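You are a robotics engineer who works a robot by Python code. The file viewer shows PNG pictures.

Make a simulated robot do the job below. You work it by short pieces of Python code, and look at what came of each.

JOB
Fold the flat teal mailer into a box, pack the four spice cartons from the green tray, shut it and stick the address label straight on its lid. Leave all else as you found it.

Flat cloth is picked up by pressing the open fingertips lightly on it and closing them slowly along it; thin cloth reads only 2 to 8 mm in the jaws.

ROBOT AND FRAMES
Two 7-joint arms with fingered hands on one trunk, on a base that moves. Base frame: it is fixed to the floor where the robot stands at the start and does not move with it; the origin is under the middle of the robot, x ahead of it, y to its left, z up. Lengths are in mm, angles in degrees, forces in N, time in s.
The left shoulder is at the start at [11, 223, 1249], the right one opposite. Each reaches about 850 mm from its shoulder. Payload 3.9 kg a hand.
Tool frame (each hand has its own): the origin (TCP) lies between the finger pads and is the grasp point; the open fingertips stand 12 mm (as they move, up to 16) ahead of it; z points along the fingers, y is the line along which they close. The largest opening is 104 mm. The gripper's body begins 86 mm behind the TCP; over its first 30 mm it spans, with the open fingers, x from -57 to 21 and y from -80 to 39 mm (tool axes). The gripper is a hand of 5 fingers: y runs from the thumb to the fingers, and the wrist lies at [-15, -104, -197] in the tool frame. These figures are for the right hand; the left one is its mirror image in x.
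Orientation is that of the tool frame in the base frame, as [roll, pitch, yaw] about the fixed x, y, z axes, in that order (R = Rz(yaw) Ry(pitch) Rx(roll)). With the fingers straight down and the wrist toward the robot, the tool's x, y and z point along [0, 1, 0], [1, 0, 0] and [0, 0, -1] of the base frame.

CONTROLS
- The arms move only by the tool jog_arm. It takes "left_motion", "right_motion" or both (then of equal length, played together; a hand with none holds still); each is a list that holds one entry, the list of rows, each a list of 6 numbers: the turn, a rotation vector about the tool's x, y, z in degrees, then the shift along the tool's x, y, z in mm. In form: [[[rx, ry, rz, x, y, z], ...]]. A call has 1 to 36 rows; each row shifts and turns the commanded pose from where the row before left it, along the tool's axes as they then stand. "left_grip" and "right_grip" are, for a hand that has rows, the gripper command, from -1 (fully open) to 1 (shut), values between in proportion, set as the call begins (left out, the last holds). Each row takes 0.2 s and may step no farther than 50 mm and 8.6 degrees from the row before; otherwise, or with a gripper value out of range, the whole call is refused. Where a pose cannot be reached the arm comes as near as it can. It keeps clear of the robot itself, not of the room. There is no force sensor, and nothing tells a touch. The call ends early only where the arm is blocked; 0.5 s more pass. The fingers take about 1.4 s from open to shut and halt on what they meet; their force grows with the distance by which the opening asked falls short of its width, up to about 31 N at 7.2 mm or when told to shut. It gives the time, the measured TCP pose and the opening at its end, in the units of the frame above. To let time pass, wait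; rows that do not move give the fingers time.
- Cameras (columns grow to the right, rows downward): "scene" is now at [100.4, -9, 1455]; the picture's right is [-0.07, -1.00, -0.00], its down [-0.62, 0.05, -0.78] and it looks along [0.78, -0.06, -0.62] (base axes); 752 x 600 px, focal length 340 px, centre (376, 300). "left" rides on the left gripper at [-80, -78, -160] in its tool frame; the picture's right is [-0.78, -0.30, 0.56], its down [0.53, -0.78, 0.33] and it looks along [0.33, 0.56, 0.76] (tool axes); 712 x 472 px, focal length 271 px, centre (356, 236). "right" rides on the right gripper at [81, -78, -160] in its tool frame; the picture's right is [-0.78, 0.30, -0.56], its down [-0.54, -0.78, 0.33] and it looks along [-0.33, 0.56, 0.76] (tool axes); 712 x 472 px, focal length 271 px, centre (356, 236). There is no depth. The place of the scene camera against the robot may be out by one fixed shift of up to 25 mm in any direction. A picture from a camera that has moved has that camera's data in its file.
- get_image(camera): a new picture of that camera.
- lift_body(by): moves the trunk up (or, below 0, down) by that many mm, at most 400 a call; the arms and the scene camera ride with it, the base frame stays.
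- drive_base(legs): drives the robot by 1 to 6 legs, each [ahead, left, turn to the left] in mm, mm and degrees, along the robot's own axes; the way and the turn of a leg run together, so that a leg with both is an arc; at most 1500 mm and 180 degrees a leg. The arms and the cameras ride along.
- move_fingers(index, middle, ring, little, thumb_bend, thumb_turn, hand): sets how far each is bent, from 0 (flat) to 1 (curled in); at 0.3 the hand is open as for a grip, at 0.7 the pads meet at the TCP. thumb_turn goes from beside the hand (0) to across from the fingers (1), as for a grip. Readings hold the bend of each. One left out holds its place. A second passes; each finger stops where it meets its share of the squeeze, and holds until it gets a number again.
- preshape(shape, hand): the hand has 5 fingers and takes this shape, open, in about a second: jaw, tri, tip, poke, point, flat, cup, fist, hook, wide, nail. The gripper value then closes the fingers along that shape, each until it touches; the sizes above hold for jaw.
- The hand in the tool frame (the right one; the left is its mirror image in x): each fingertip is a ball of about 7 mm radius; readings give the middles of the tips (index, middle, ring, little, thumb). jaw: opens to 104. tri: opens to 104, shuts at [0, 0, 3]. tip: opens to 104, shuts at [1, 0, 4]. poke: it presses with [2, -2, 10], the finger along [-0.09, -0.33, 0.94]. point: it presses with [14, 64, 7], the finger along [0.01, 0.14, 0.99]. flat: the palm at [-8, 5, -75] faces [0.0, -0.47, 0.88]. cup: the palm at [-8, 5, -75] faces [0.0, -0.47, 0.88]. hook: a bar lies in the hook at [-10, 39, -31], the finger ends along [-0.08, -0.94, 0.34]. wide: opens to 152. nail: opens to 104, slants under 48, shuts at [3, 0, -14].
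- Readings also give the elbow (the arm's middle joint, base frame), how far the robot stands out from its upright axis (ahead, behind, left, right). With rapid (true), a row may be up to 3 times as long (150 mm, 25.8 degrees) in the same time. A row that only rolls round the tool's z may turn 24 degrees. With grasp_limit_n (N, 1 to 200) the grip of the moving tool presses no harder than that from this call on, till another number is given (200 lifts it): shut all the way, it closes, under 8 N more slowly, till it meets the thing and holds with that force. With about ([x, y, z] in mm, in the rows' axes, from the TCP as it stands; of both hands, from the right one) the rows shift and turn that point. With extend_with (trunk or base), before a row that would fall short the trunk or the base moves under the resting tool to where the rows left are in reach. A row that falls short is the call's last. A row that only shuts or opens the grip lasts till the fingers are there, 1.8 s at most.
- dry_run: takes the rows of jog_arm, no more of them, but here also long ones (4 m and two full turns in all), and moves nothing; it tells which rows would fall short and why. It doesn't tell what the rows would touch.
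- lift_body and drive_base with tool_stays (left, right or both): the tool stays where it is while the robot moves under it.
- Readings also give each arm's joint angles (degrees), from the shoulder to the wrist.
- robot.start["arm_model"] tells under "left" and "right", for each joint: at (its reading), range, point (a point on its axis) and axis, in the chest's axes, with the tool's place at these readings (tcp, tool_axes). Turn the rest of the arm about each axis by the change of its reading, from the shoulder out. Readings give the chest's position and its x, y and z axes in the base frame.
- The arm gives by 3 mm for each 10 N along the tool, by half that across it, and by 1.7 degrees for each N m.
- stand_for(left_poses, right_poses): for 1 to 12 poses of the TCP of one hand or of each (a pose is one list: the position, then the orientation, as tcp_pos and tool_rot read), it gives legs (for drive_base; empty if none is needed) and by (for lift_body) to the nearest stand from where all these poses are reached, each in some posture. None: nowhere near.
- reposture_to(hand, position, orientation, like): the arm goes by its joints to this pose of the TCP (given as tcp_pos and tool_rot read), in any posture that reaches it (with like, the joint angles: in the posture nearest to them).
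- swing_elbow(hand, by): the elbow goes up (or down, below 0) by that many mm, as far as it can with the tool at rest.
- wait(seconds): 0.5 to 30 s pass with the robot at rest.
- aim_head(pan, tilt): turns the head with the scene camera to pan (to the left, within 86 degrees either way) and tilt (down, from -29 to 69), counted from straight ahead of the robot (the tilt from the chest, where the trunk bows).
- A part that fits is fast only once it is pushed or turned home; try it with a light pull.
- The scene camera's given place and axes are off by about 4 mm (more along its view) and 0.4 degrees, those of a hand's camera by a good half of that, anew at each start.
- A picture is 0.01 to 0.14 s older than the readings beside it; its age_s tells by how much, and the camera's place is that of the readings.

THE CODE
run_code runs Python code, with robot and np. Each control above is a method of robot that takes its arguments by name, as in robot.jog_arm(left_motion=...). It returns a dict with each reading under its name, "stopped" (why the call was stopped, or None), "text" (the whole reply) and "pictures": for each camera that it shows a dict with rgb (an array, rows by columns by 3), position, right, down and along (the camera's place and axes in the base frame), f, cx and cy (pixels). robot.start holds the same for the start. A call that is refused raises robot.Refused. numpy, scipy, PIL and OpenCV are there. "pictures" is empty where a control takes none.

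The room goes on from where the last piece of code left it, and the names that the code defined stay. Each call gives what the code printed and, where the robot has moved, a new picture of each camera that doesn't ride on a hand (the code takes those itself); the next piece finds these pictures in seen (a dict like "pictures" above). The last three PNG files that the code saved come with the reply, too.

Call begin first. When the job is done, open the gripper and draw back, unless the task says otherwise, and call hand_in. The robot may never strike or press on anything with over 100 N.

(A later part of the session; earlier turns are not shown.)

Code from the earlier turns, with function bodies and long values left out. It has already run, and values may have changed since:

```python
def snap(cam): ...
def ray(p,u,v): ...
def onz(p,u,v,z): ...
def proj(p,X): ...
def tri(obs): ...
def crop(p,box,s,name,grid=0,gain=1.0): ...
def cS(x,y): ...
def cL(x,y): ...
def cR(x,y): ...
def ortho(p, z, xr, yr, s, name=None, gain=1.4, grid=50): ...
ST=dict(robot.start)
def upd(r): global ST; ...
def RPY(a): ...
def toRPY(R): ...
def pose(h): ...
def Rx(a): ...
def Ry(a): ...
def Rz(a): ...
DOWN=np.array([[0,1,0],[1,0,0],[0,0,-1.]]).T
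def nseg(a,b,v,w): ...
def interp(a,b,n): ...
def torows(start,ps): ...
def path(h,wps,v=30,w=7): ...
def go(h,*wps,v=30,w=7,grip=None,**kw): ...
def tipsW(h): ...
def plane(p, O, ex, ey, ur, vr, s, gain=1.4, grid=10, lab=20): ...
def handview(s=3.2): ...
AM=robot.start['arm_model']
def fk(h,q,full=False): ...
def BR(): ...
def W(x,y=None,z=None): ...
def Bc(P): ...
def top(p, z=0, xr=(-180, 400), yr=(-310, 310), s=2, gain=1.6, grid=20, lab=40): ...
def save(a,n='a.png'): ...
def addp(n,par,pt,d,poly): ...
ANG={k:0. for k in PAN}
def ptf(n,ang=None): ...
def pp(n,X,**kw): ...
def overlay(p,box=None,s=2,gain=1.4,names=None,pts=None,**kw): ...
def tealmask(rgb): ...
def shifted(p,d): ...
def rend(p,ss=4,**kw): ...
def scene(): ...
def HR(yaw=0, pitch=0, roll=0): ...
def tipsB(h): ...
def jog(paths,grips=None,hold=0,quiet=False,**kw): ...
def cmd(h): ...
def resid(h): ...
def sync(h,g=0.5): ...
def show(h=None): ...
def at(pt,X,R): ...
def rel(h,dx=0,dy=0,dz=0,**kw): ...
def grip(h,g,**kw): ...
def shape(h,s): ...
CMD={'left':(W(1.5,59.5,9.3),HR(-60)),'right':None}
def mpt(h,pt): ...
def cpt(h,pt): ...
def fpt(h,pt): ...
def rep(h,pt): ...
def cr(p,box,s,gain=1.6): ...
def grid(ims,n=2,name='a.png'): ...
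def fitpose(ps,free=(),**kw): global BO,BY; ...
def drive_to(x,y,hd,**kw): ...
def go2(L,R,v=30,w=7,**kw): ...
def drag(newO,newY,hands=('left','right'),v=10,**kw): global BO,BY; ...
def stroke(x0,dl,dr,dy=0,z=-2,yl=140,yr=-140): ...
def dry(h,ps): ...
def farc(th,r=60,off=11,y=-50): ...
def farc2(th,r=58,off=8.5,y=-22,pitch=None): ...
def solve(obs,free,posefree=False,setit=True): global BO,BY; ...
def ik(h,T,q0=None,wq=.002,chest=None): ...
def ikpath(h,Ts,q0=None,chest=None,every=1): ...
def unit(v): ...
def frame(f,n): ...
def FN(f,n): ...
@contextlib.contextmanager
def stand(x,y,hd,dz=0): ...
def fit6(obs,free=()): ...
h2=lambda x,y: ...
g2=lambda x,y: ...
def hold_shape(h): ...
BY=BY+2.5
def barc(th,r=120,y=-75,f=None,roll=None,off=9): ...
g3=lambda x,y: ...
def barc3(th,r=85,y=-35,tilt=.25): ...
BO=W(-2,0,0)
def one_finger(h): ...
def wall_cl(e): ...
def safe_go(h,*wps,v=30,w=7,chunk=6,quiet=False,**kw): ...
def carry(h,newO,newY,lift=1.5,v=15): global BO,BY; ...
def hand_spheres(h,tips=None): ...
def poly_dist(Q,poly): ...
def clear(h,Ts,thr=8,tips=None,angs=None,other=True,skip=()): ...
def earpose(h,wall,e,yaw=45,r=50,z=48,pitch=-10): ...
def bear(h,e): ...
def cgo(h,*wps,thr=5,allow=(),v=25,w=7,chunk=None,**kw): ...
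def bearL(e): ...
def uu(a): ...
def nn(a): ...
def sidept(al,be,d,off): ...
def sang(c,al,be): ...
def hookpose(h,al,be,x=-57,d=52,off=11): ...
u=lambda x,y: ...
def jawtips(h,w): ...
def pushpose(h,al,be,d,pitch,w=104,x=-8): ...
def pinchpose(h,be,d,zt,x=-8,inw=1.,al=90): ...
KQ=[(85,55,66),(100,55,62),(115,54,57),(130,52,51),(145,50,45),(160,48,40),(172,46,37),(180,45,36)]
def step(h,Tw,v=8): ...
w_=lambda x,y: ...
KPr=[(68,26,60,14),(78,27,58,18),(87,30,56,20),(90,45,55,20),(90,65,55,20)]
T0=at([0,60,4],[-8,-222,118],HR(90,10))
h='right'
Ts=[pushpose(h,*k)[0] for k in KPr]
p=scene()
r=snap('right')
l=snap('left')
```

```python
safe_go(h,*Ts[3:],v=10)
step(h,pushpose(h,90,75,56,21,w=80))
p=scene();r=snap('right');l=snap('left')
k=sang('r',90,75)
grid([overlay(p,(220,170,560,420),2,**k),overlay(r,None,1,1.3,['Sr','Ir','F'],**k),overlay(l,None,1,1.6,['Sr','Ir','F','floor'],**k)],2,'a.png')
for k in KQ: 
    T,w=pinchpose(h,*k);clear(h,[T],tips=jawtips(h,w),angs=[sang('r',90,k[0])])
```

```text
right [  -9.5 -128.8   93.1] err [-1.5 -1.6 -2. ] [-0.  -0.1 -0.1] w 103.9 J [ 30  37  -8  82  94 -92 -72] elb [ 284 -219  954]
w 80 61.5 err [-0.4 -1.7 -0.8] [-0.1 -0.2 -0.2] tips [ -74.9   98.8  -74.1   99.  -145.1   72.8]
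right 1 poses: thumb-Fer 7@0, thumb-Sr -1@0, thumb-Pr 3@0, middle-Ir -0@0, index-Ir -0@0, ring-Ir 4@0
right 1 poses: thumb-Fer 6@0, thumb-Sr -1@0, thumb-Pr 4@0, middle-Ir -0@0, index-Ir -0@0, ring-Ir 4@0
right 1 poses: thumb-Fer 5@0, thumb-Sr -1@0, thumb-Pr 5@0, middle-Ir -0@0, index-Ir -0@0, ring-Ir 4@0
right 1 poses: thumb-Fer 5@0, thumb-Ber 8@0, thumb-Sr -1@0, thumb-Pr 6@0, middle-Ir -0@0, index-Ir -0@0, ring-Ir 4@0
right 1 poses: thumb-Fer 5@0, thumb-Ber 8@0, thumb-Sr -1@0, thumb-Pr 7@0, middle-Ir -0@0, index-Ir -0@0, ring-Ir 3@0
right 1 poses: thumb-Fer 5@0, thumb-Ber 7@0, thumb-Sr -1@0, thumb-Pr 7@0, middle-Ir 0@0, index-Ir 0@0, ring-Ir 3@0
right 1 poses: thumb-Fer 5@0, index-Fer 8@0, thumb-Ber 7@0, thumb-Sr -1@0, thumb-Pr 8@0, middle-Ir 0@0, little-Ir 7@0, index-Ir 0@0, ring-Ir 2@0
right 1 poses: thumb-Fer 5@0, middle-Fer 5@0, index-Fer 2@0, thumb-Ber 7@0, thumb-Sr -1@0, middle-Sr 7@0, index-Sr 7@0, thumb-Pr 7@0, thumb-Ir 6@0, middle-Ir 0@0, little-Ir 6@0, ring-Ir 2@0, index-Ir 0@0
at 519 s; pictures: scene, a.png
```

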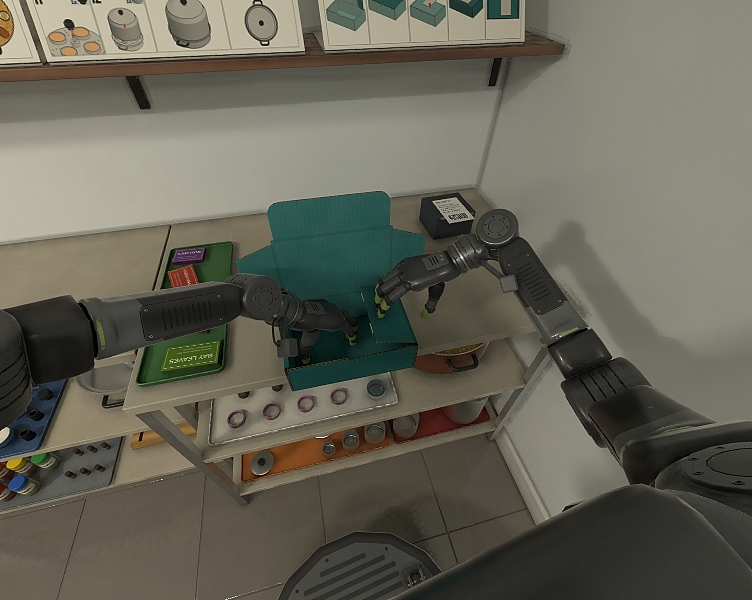

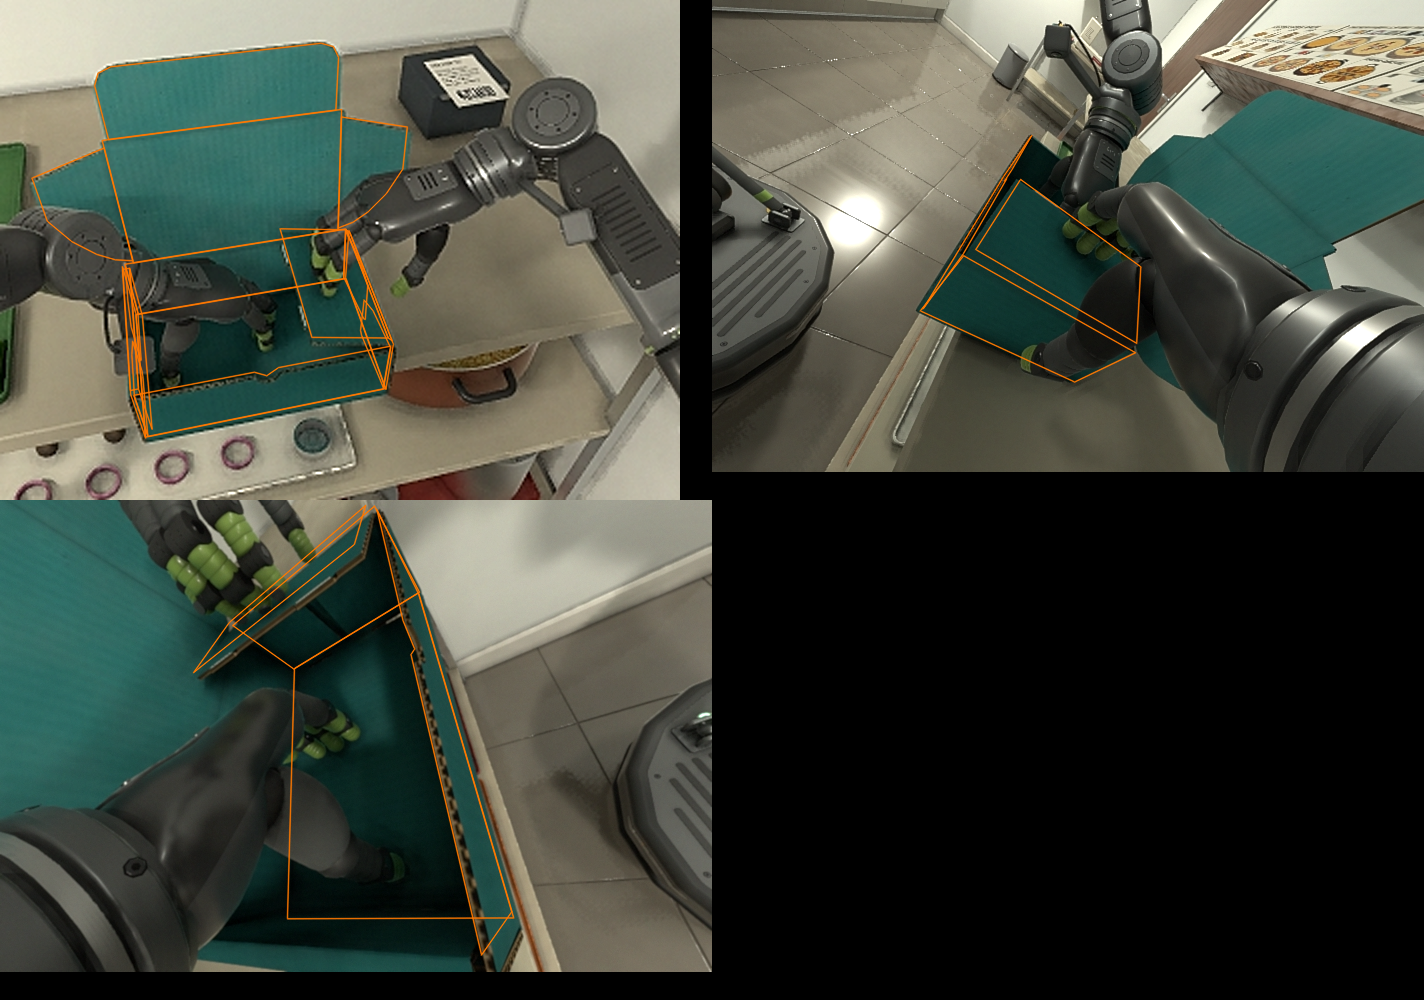

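```python
r_=robot.wait(seconds=0.5);upd(r_);print(r_['text'][:2500])
```

```text
clock: 519.1
left_tcp_pos: [613.6, 101.6, 792.9]
left_tool_rot: [179.4, -0.2, 7.1]
left_grip_width: 86.9
left_shape: jaw
left_bend: [0.36, 0.37, 0.36, 0.36, 0.37, 0.98]
left_fingertips: [[-6.4, 50.1, 4.0], [10.3, 50.4, 2.5], [26.7, 51.5, 1.3], [42.6, 52.3, -16.6], [-0.6, -51.7, 2.6]]
left_joint angles: [82.8, 7.7, -112.8, 68.2, 113.9, -30.5, -36.7]
left_elbow: [472.2, 443.6, 1123.5]
right_tcp_pos: [590.3, -45.8, 874.4]
right_tool_rot: [159.1, 0.2, 172.2]
right_grip_width: 81.8
right_shape: jaw
right_bend: [0.39, 0.37, 0.4, 0.39, 0.39, 0.99]
right_fingertips: [[5.9, 47.8, 3.9], [-11.3, 49.8, 4.5], [-26.8, 46.6, 1.1], [-43.5, 49.2, -15.2], [0.8, -47.7, 3.1]]
right_joint angles: [30.0, 34.9, -8.7, 82.0, 92.9, -91.0, -71.3]
right_elbow: [284.4, -209.9, 951.2]
trunk travel left (down, up): [-297.0, 95.0]
robot x, y, heading: [127.6, 200.3, -0.6]
stands out: [553.0, 370.0, 325.0, 478.0]
chest position: [108.8, 199.9, 1181.6]
chest axes: [[0.9993, -0.0157, -0.0351], [0.0158, 0.9999, 0.0013], [0.035, -0.0019, 0.9994]]
head pan, tilt: [-20.1, 45.0]
at 519 s; pictures: scene
```

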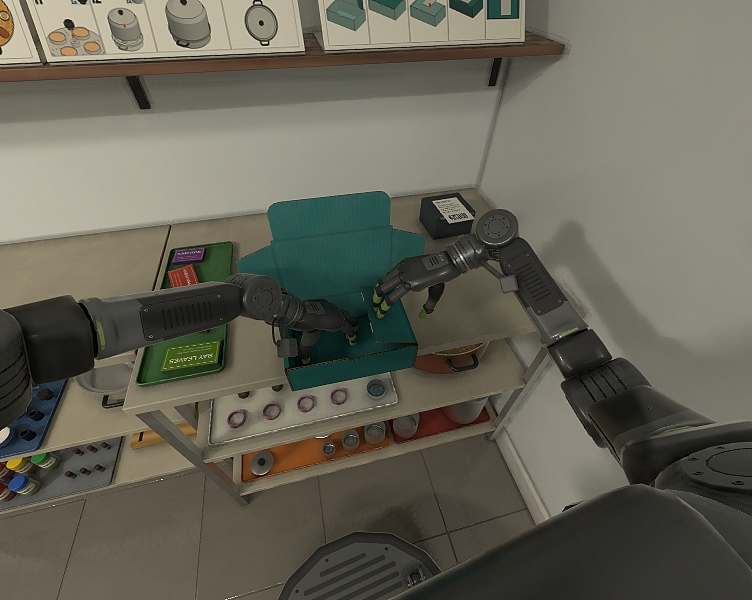

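```python
for k in KQ[:5]: step(h,pinchpose(h,*k))
upd(robot.wait(seconds=.5));print(ST['right_grip_width'],tipsB(h))
p=scene();r=snap('right');l=snap('left')
k=sang('r',90,145)
grid([overlay(p,(220,170,560,420),2,**k),overlay(r,None,1,1.3,['Sr','Ir','F'],**k),overlay(l,None,1,1.6,['Sr','Ir','F','floor'],**k),cr(l,(180,0,500,236),2,2.5)],2,'a.png')
```

```text
w 57 55.5 err [ 1.8 -1.3 -1.1] [-0.4 -0.2 -0.1] tips [ -65.1   89.9  -62.2   91.4 -129.    66.2]
w 56 55.8 err [-0.4 -1.1 -2.4] [ 0.   0.3 -0.3] tips [ -59.1   75.2  -61.    74.4 -130.6   60.1]
w 52 53.5 err [ 0.1 -0.9  0.1] [ 0.2 -0.3 -0.3] tips [ -61.7   62.8  -62.8   63.5 -132.4   57.4]
w 45 35.6 err [ 0.8 -2.9  1.7] [-0.   0.  -0.4] tips [ -78.9   53.2  -76.7   52.7 -122.7   54.3]
w 36 35.4 err [-0.1 -0.4 -0.4] [-0.2 -0.1 -0.3] tips [ -78.9   40.   -77.6   41.  -124.7   45.9]
34.6 [[ -13.3  -78.6   39.7]
 [   3.1  -77.3   38.3]
 [  19.   -81.    43.1]
 [  35.   -79.2   56.3]
 [  -6.7 -126.3   44.7]]
at 525 s; pictures: scene, a.png
```

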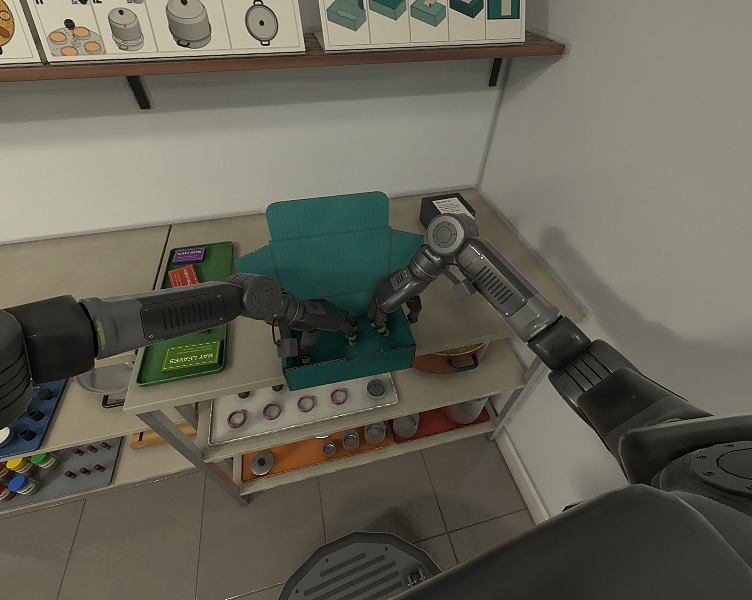

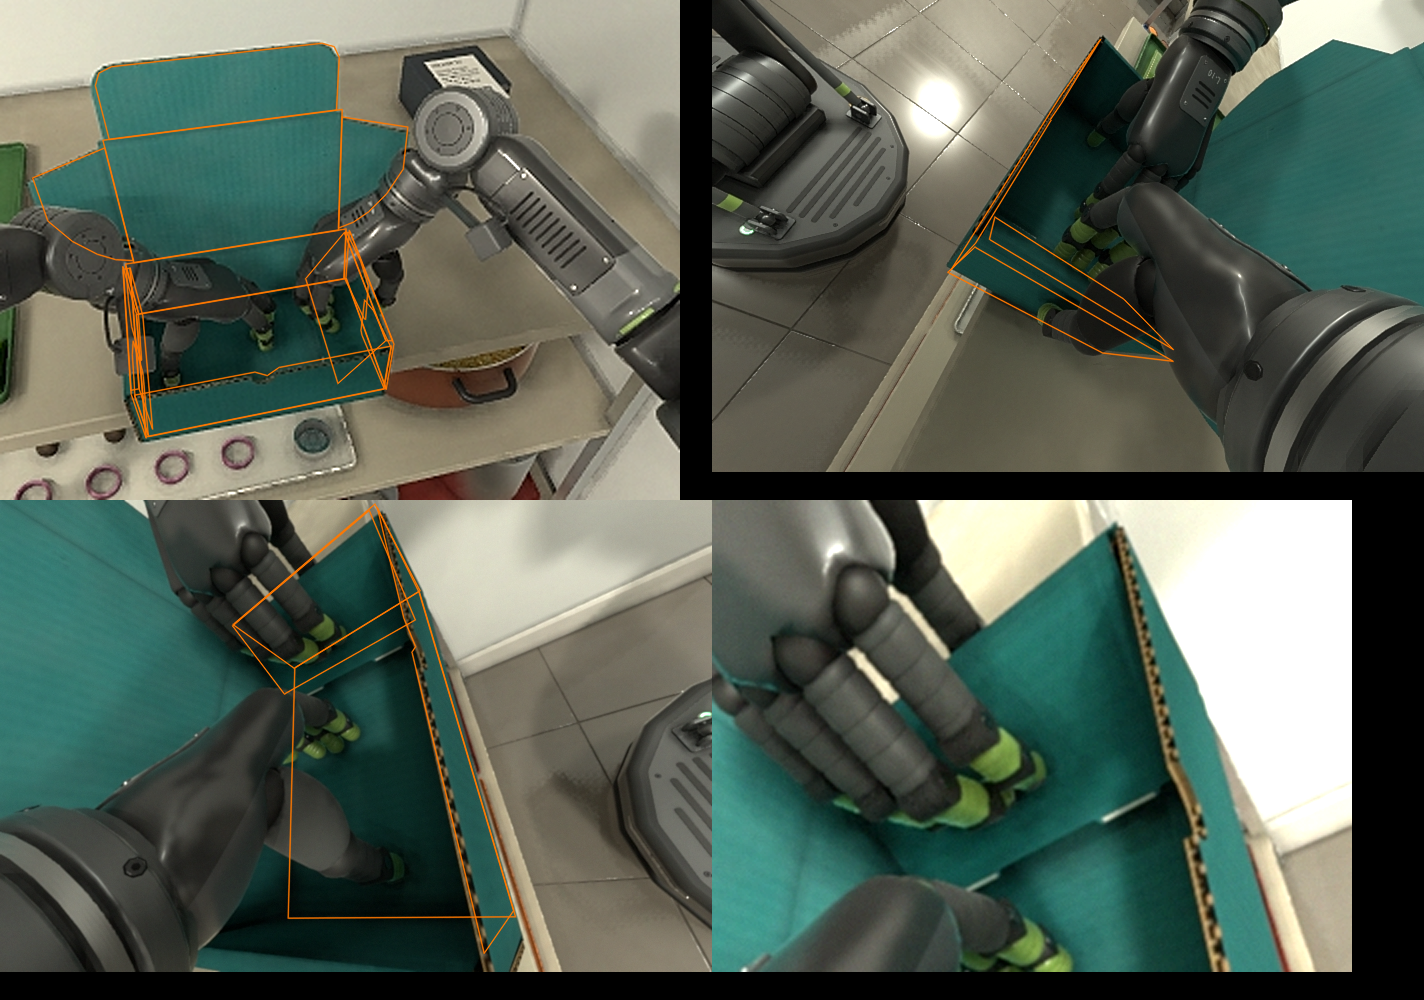

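```python
BO=W(0,3,0)
step(h,pinchpose(h,152,63,30,inw=0),v=5)
for k in [(162,63,26),(171,59,25),(180,55,24)]: step(h,pinchpose(h,*k,inw=0),v=4)
upd(robot.wait(seconds=.5));print(ST['right_grip_width'],tipsB(h))
p=scene();r=snap('right');l=snap('left')
k=sang('r',90,170)
grid([overlay(p,(220,170,560,420),2,**k),overlay(r,None,1,1.3,['Sr','Ir','F'],**k),overlay(l,None,1,1.6,['Sr','Ir','F','floor'],**k),cr(l,(180,0,500,236),2,2.5)],2,'a.png')
```

```text
w 38 38.0 err [-0.7 -1.8 -0.5] [ 0.   0.2 -0.3] tips [ -78.4   23.6  -77.9   23.9 -129.2   29.6]
w 29 34.0 err [-0.6 -0.8 -1.6] [ 0.1  0.1 -0.3] tips [ -83.9   16.1  -82.9   16.  -127.1   25.5]
w 19 29.2 err [-0.8  0.4 -1.2] [ 0.  -0.  -0.2] tips [ -90.4   15.7  -89.9   15.2 -128.8   25. ]
w 10 25.3 err [-1.1  0.5 -0.6] [-0.1 -0.1  0.1] tips [ -95.8   18.   -95.4   17.2 -130.7   24.8]
18.7 [[ -14.8 -105.3   19.2]
 [   1.7 -103.6   19.3]
 [  17.6 -103.    22. ]
 [  33.5 -100.2   33. ]
 [  -9.3 -123.9   24.1]]
at 530 s; pictures: scene, a.png
```

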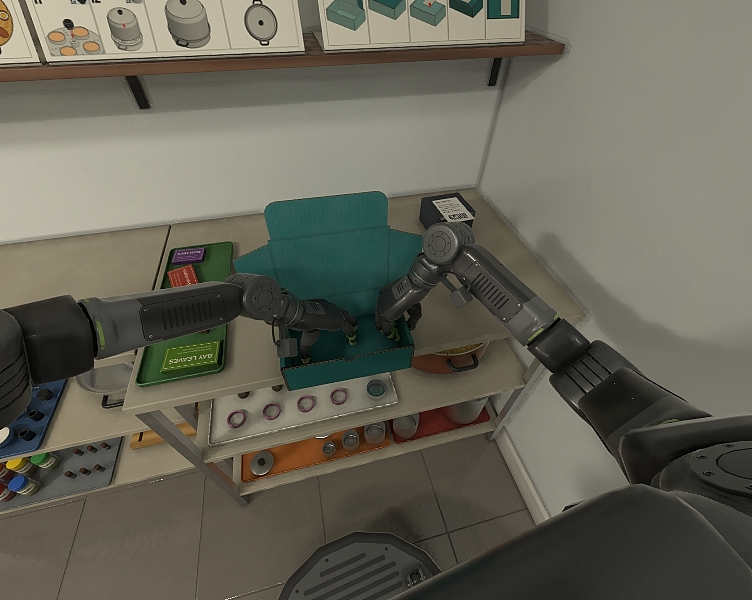

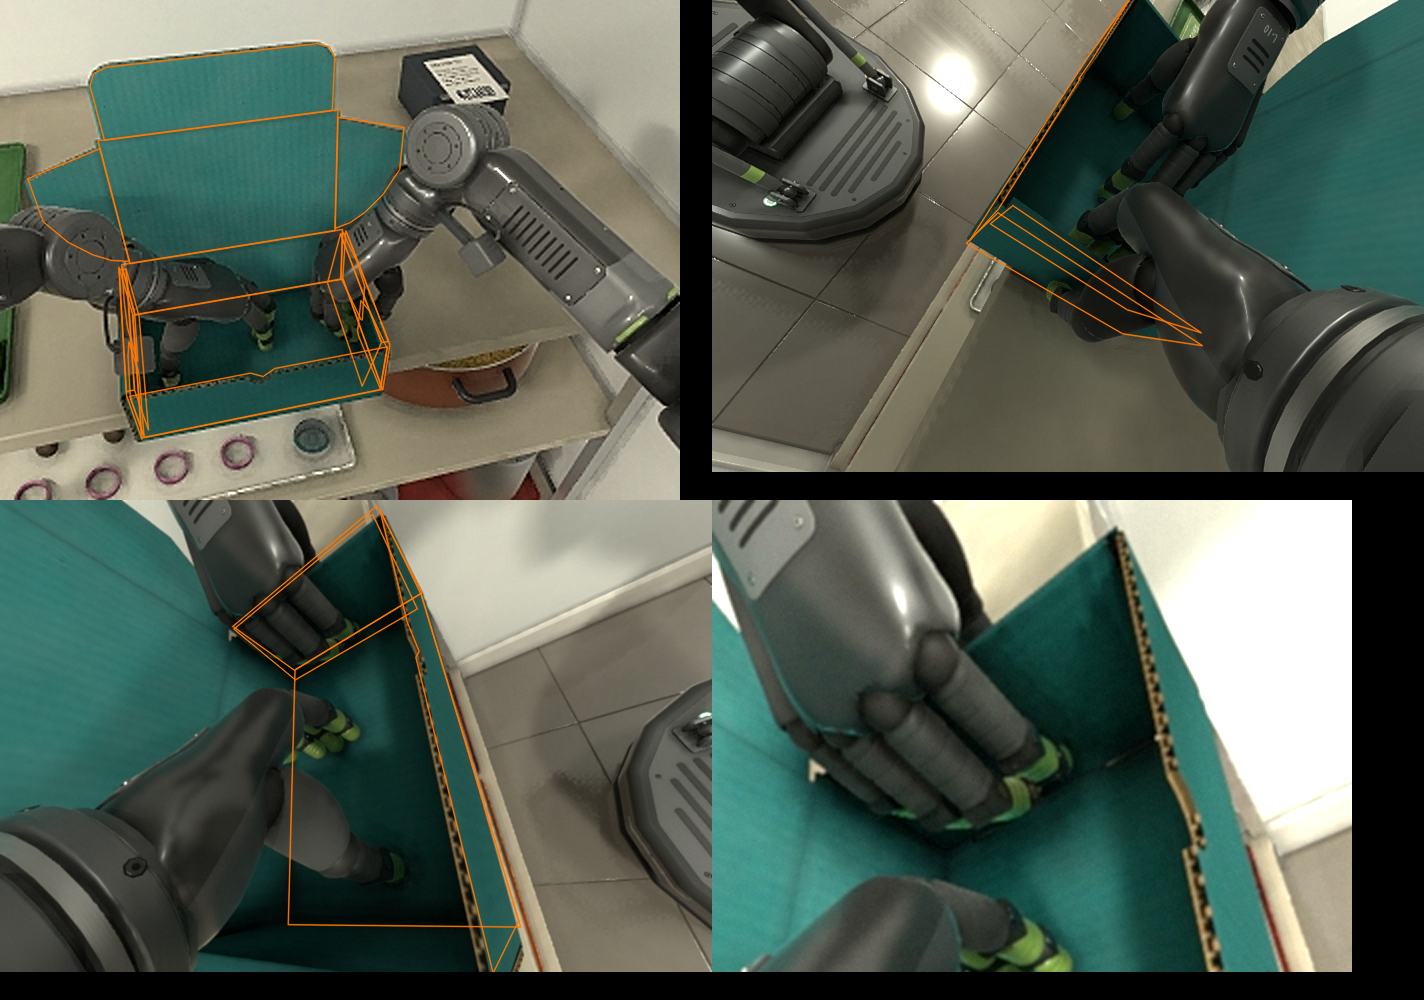

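```python
upd(robot.wait(seconds=.5));print(ST['right_grip_width'],tipsB(h)[[0,1,4]])
grip(h,1);upd(robot.wait(seconds=.5));print(ST['right_grip_width'],tipsB(h)[[0,1,4]])
grip(h,0.3);upd(robot.wait(seconds=.6))
rel(h,0,0,85,v=15)
p=scene();r=snap('right');l=snap('left')
ANG.update(sang('r',90,180))
grid([overlay(p,(220,170,560,420),2),overlay(r,None,1,1.3,['Sr','Ir','F']),cr(l,(0,0,712,472),1,2),cr(l,(180,0,500,236),2,2.5)],2,'a.png')
```

```text
11.7 [[ -12.5 -106.3   20. ]
 [   3.2 -106.5   18.9]
 [  -8.7 -125.9   24.7]]
right [  -8.4 -117.2   24.9] err [-0.4 -0.9 -0.3] [-0.4 -0.2  0. ] w 9.6 J [ 36  35 -26  87  68 -91 -60] elb [ 310 -207  964]
9.7 [[  -9.2 -107.    20.3]
 [   3.3 -105.8   19.6]
 [  -7.7 -125.    24.3]]
right [  -8.8 -116.9   24.8] err [-0.8 -0.5 -0.4] [-0.4 -0.2 -0.1] w 36.0 J [ 35  35 -26  87  68 -90 -60] elb [ 308 -205  960]
right [  -8.  -114.1  108.2] err [ 0.   2.2 -2. ] [-0.4 -0.2 -0.1] w 36.0 J [  43   36  -25   92   73 -100  -52] elb [ 331 -210  990]
at 536 s; pictures: scene, a.png
```

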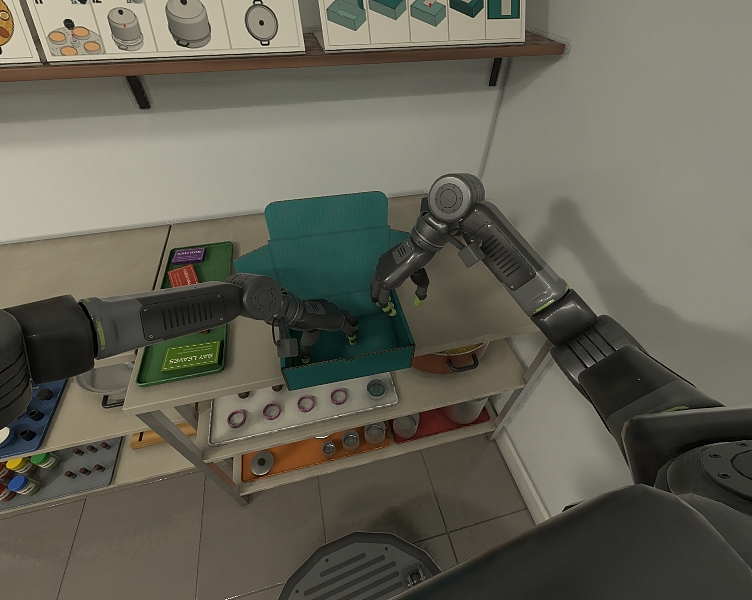

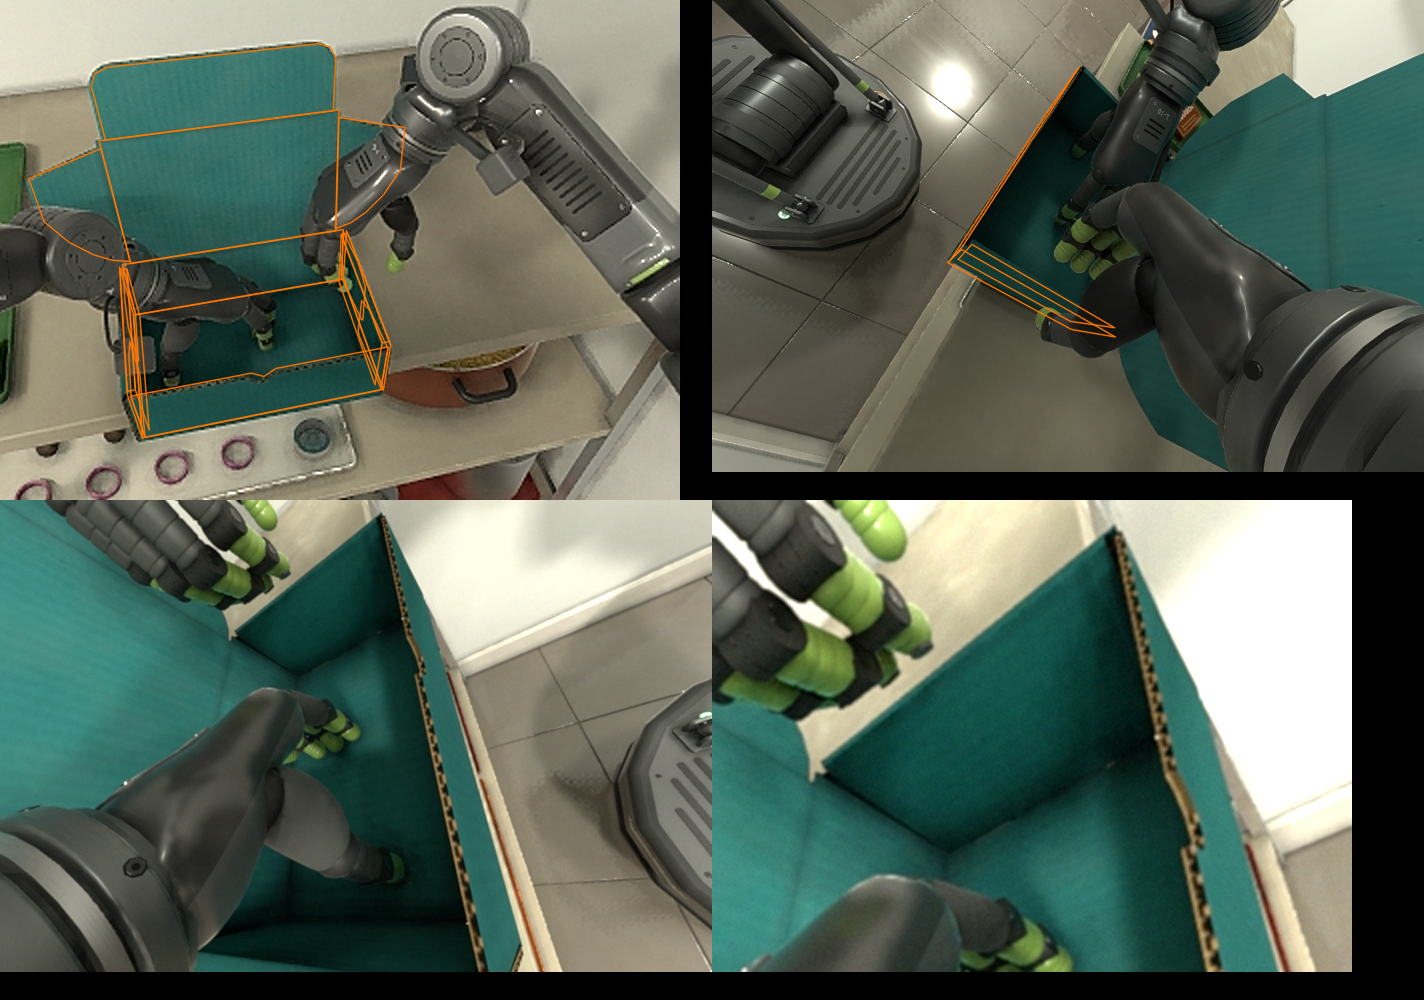

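```python
fitpose([p,r,l])
shape('right','tri');upd(robot.wait(seconds=.5))
grip('right',0.3);upd(robot.wait(seconds=.5))
print(ST['right_fingertips'])
T=(W(0,-116,52),HR(90,0))
clear('right',path('right',[(W(0,-116,100),HR(90,0)),T],10,4))
```

```text
fit [612.3  70.5 785. ] -8.87 {} 61476
right [  -3.8 -118.5  108.2] err [ 0.2  2.  -2. ] [-0.3 -0.2 -0.1] w 35.9 J [  43   36  -25   92   73 -100  -52] elb [ 330 -213  987]
[[8.3, 24.3, 4.5], [-7.7, 25.2, 3.7], [-25.3, -6.9, -54.6], [-35.8, -8.0, -61.9], [0.7, -27.2, 3.1]]
right 8 poses: ring-Pr -2@7, ring-Ir -1@7, ring-Ber 5@7, little-Sr 4@7, ring-Sr -1@7, little-Pr 4@7, little-Ir 4@7
at 539 s; pictures: scene
```

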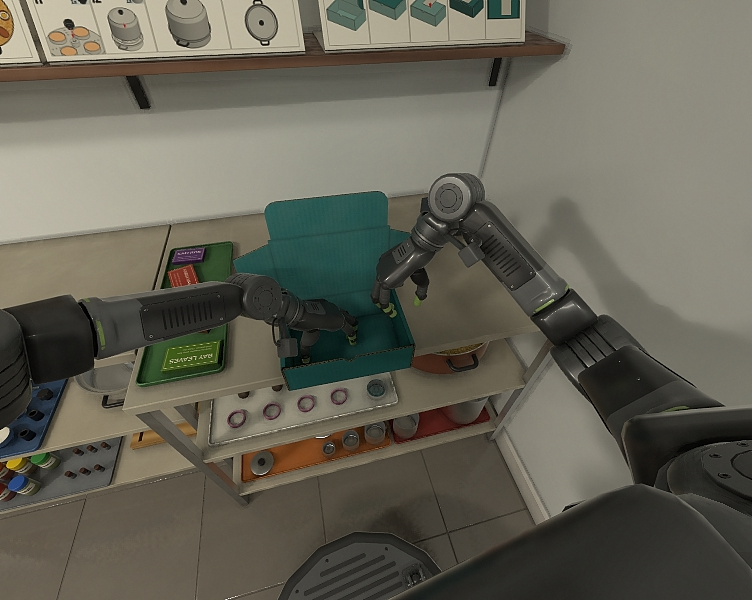

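```python
p=scene();fitpose([p])
save(overlay(p,(220,170,560,420),3),'a.png')
T=(W(0,-116,62),HR(90,0))
cgo('right',(W(0,-116,100),HR(90,0)),T,thr=2,v=12)
grip('right',1);upd(robot.wait(seconds=.5));print(ST['right_grip_width'],tipsB('right'))
```

```text
fit [611.   68.7 785. ] -7.82 {} 1066
right [  -0.4 -119.3   61. ] err [-0.4 -3.3 -1. ] [-0.1 -0.2  0.1] w 35.7 J [ 36  36 -21  86  77 -92 -62] elb [ 306 -209  967]
right [  -0.2 -118.9   61.3] err [-0.2 -2.9 -0.7] [-0.1 -0.2  0. ] w 3.2 J [ 36  36 -21  86  77 -92 -62] elb [ 306 -209  967]
1.2 [[ -10.5 -108.7   54.6]
 [   7.9 -109.1   56.8]
 [  24.3 -124.1  122.4]
 [  35.2 -125.1  128.6]
 [  -1.2 -126.9   57.5]]
at 543 s; pictures: scene, a.png
```

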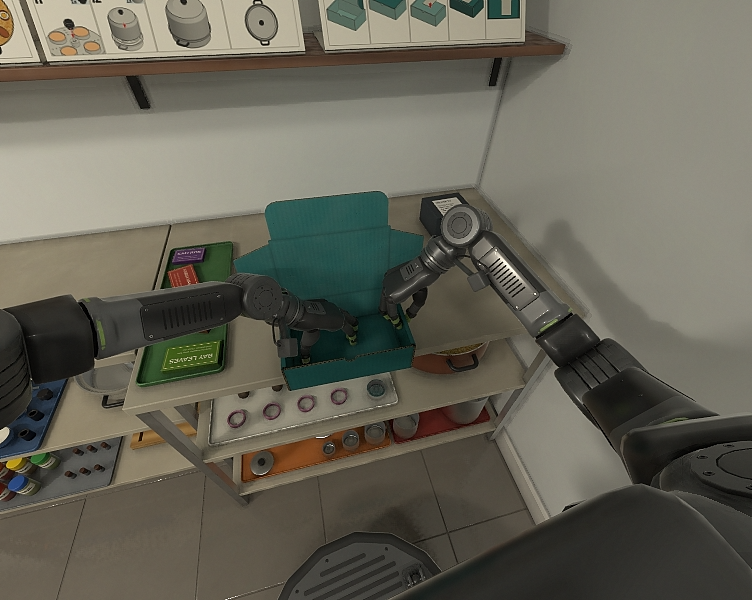

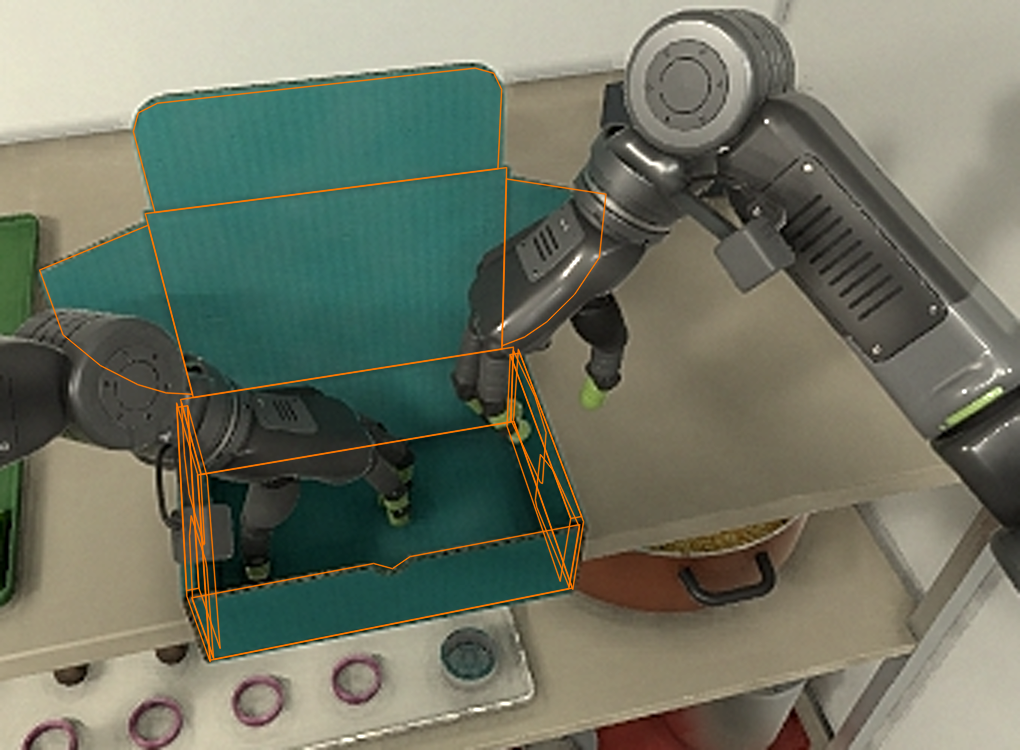

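```python
CMD['right']=None
rel('left',0,0,15,v=6,quiet=True)
cgo('left',W(-10,45,120),W(-40,90,160),v=20)
carry('right',(678,60),-6.7,v=12)
p=scene();fitpose([p])
save(overlay(p,(120,150,560,420),3),'a.png')
```

```text
left [-41.4  93.6 161.5] err [-1.4  3.6  1.5] [-0.1 -0.1 -0.1] w 89.1 J [ 103   24 -111   94  114  -37  -24] elb [ 456  534 1234]
right [  69.7 -116.2   61.5] err [0.  2.3 0.6] [-0.1  0.5 -0.1] w 0.8 J [ 49  29 -24  64  74 -93 -73] elb [ 367 -178  995]
fit [675.2  60.3 785. ] -5.23 {} 932
at 549 s; pictures: scene, a.png
```

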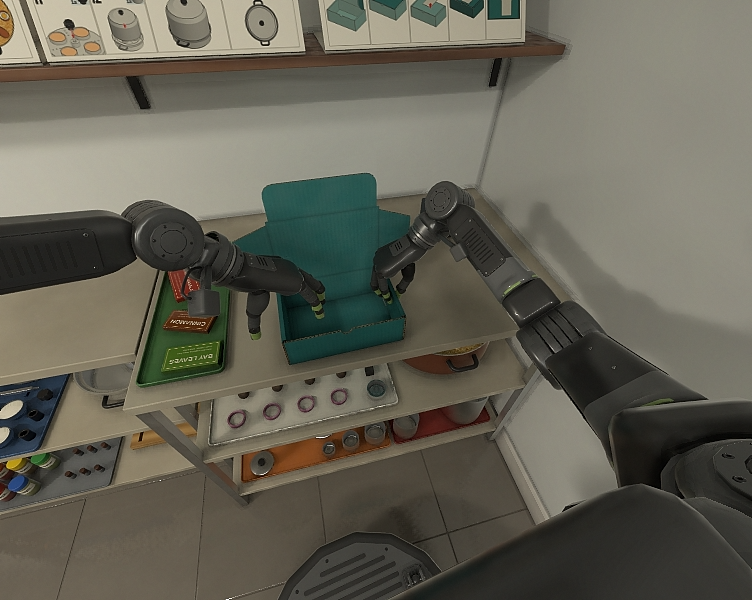

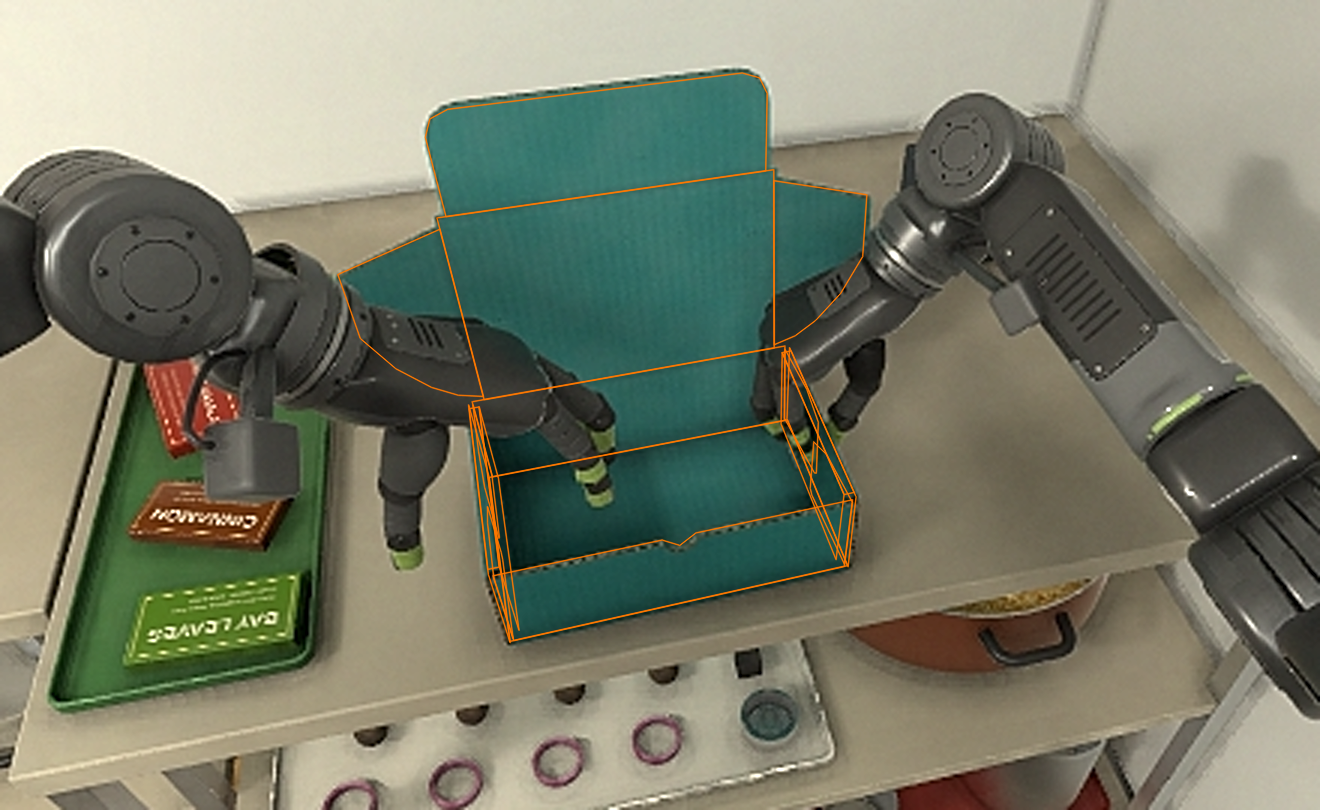

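```python
grip('right',0.3);upd(robot.wait(seconds=.6))
cgo('right',W(0,-116,115),(W(-70,-190,150),HR(60,10)),thr=2,v=20)
cgo('left',(W(-110,200,190),HR(-40,0)),(np.array([560,330,930.]),Rz(-5)@DOWN),v=30)
upd(robot.aim_head(pan=12,tilt=42))
p=scene();l=snap('left')
grid([cr(p,(250,150,500,420),3,1.3),cr(l,(0,0,712,472),1.5,1.3)],2,'a.png')
P1,L1=p,l
```

```text
right [  -0.9 -116.9   60. ] err [-0.5  2.1 -0.9] [-0.2  0.4 -0.2] w 38.0 J [ 49  29 -24  64  74 -92 -72] elb [ 368 -179  996]
right [ -72.3 -190.7  150.3] err [-2.3 -0.7  0.3] [-0.2 -0.1 -0.2] w 38.2 J [ 25  45   1 100  81 -85 -41] elb [ 248 -252  972]
left [-140.7  258.7  146.8] err [-1.4  0.6  1.8] [-0.1 -0.1 -0.2] w 89.1 J [ 110   43 -122  128   48  -64   95] elb [ 397  629 1250]
at 558 s; pictures: scene
```

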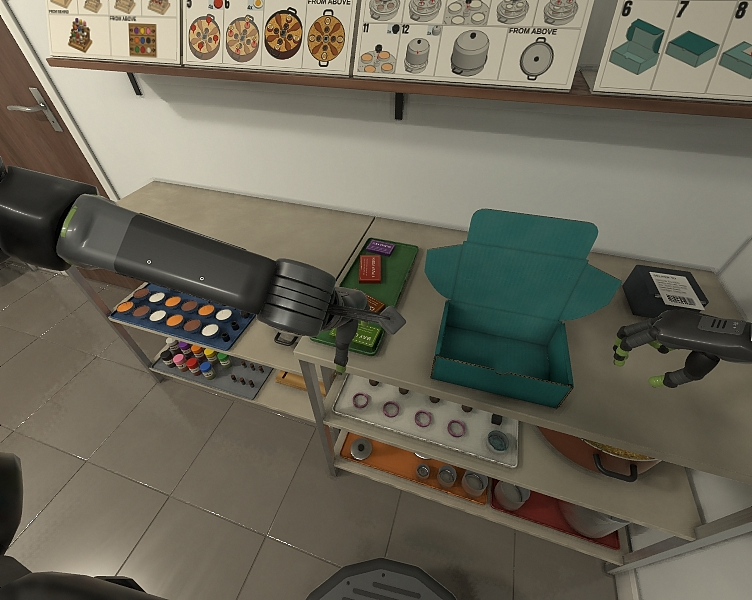

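```python
save(cr(l,(0,0,712,472),2,1.3),'b.png')
print(AM['left']['range'])
T=(np.array([600,480,930.]),Rz(-5)@DOWN)
for q0 in [None,[20,20,0,90,0,0,0],[30,20,-30,90,-60,60,0],[30,20,-30,90,60,-60,0]]:
    print(ik('left',T,q0))
```

```text
[[-66.0, 170.0], [-23.0, 147.0], [-147.0, 147.0], [2.0, 144.0], [-164.0, 164.0], [-115.0, 115.0], [-172.0, 172.0]]
(array([ 114.4,   64.4, -128.5,  117.6,   54.8,  -47.9,   64.9]), 0.00040183656756407205, array([ 302.2,  711.1, 1231.9]))
(array([ 25.3,  33.4,  -6.5, 117.6,  32.9, -95.9,  16.9]), 0.0004953271642699743, array([279.8, 600.9, 939.6]))
(array([ 35. ,  55. , -29.3, 117.6,  45.4, -80.4,  35.8]), 0.0008623592706635846, array([ 275.1,  685.5, 1029.3]))
(array([ 28.1,  44.2, -15.9, 117.6,  39.6, -88.9,  26.5]), 0.00029817805739890704, array([275.5, 647.2, 978.2]))
at 558 s; pictures: b.png
```

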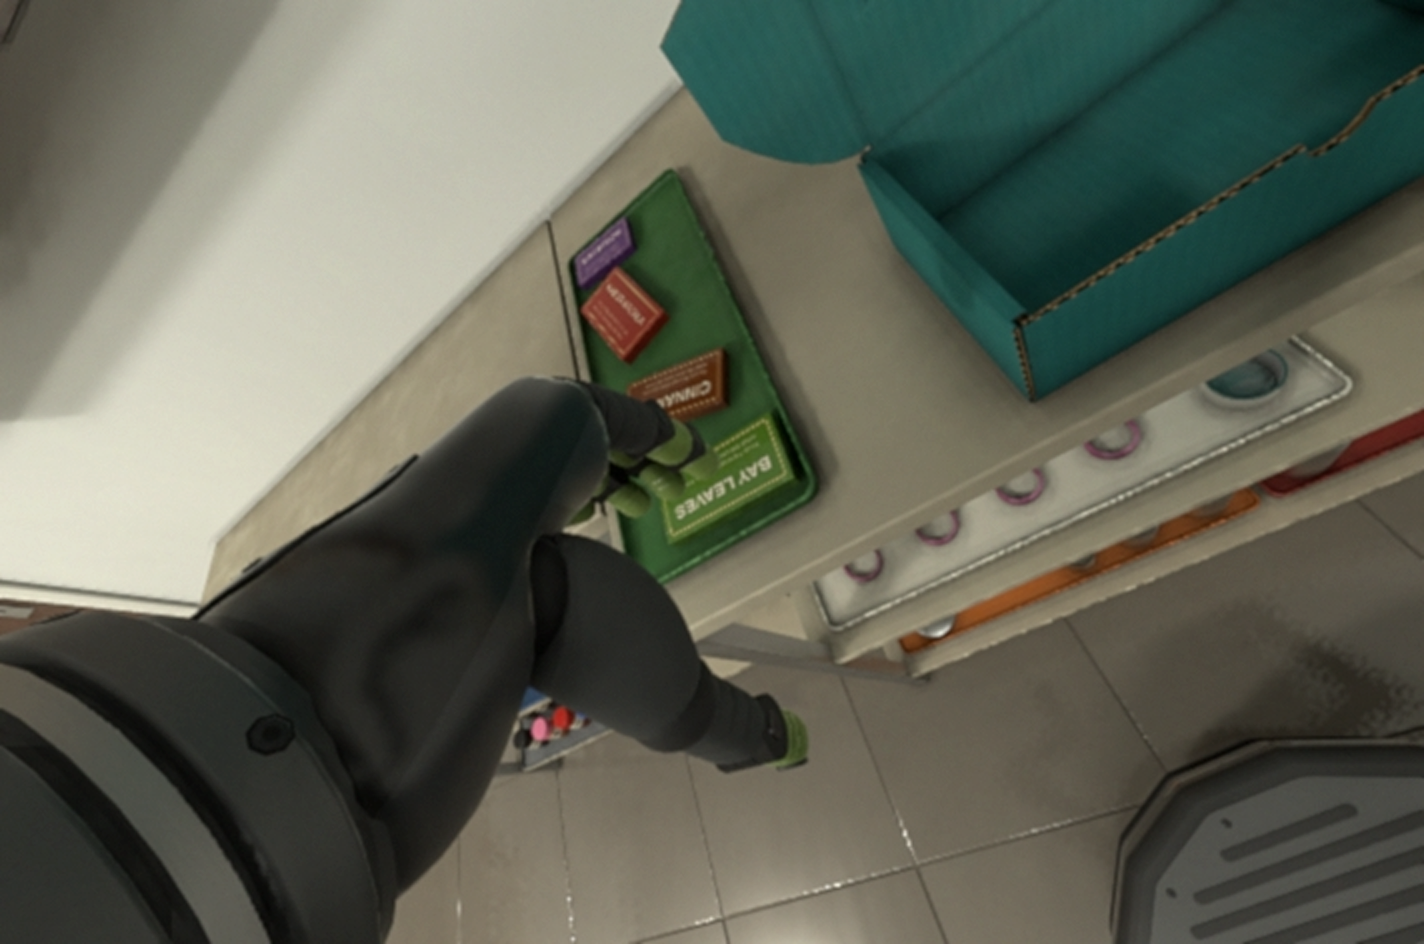

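```python
go('left',(np.array([640,500,930.]),Rz(-5)@DOWN),v=30)
upd(robot.swing_elbow(hand='left',by=-220));show('left')
P2=scene();L2=snap('left')
go('left',(np.array([790,500,900.]),Rz(-5)@DOWN),v=30)
L3=snap('left');P3=scene()
save(cr(P2,(290,210,450,380),6,1.3),'a.png');save(cr(L2,(200,60,560,330),4,1.3),'b.png');save(cr(L3,(200,60,660,430),3,1.3),'c.png')
```

```text
left [-76.7 435.9 143.9] err [-1.5  1.2 -1.1] [-0.1 -0.1 -0.2] w 89.1 J [ 110   64 -123  109   61  -45   55] elb [ 310  709 1217]
left [-76.6 435.4 144.1] err [-1.5  0.7 -0.9] [-0.1 -0.1 -0.3] w 89.1 J [ 35  48 -21 108  44 -82  24] elb [ 290  657 1001]
left [ 70.1 449.7 116.2] err [-4.1  1.3  1.2] [ 0.  -0.  -0.3] w 89.1 J [ 55  31 -30  67  40 -70   8] elb [ 393  579 1021]
at 565 s; pictures: scene, a.png, b.png, c.png
```

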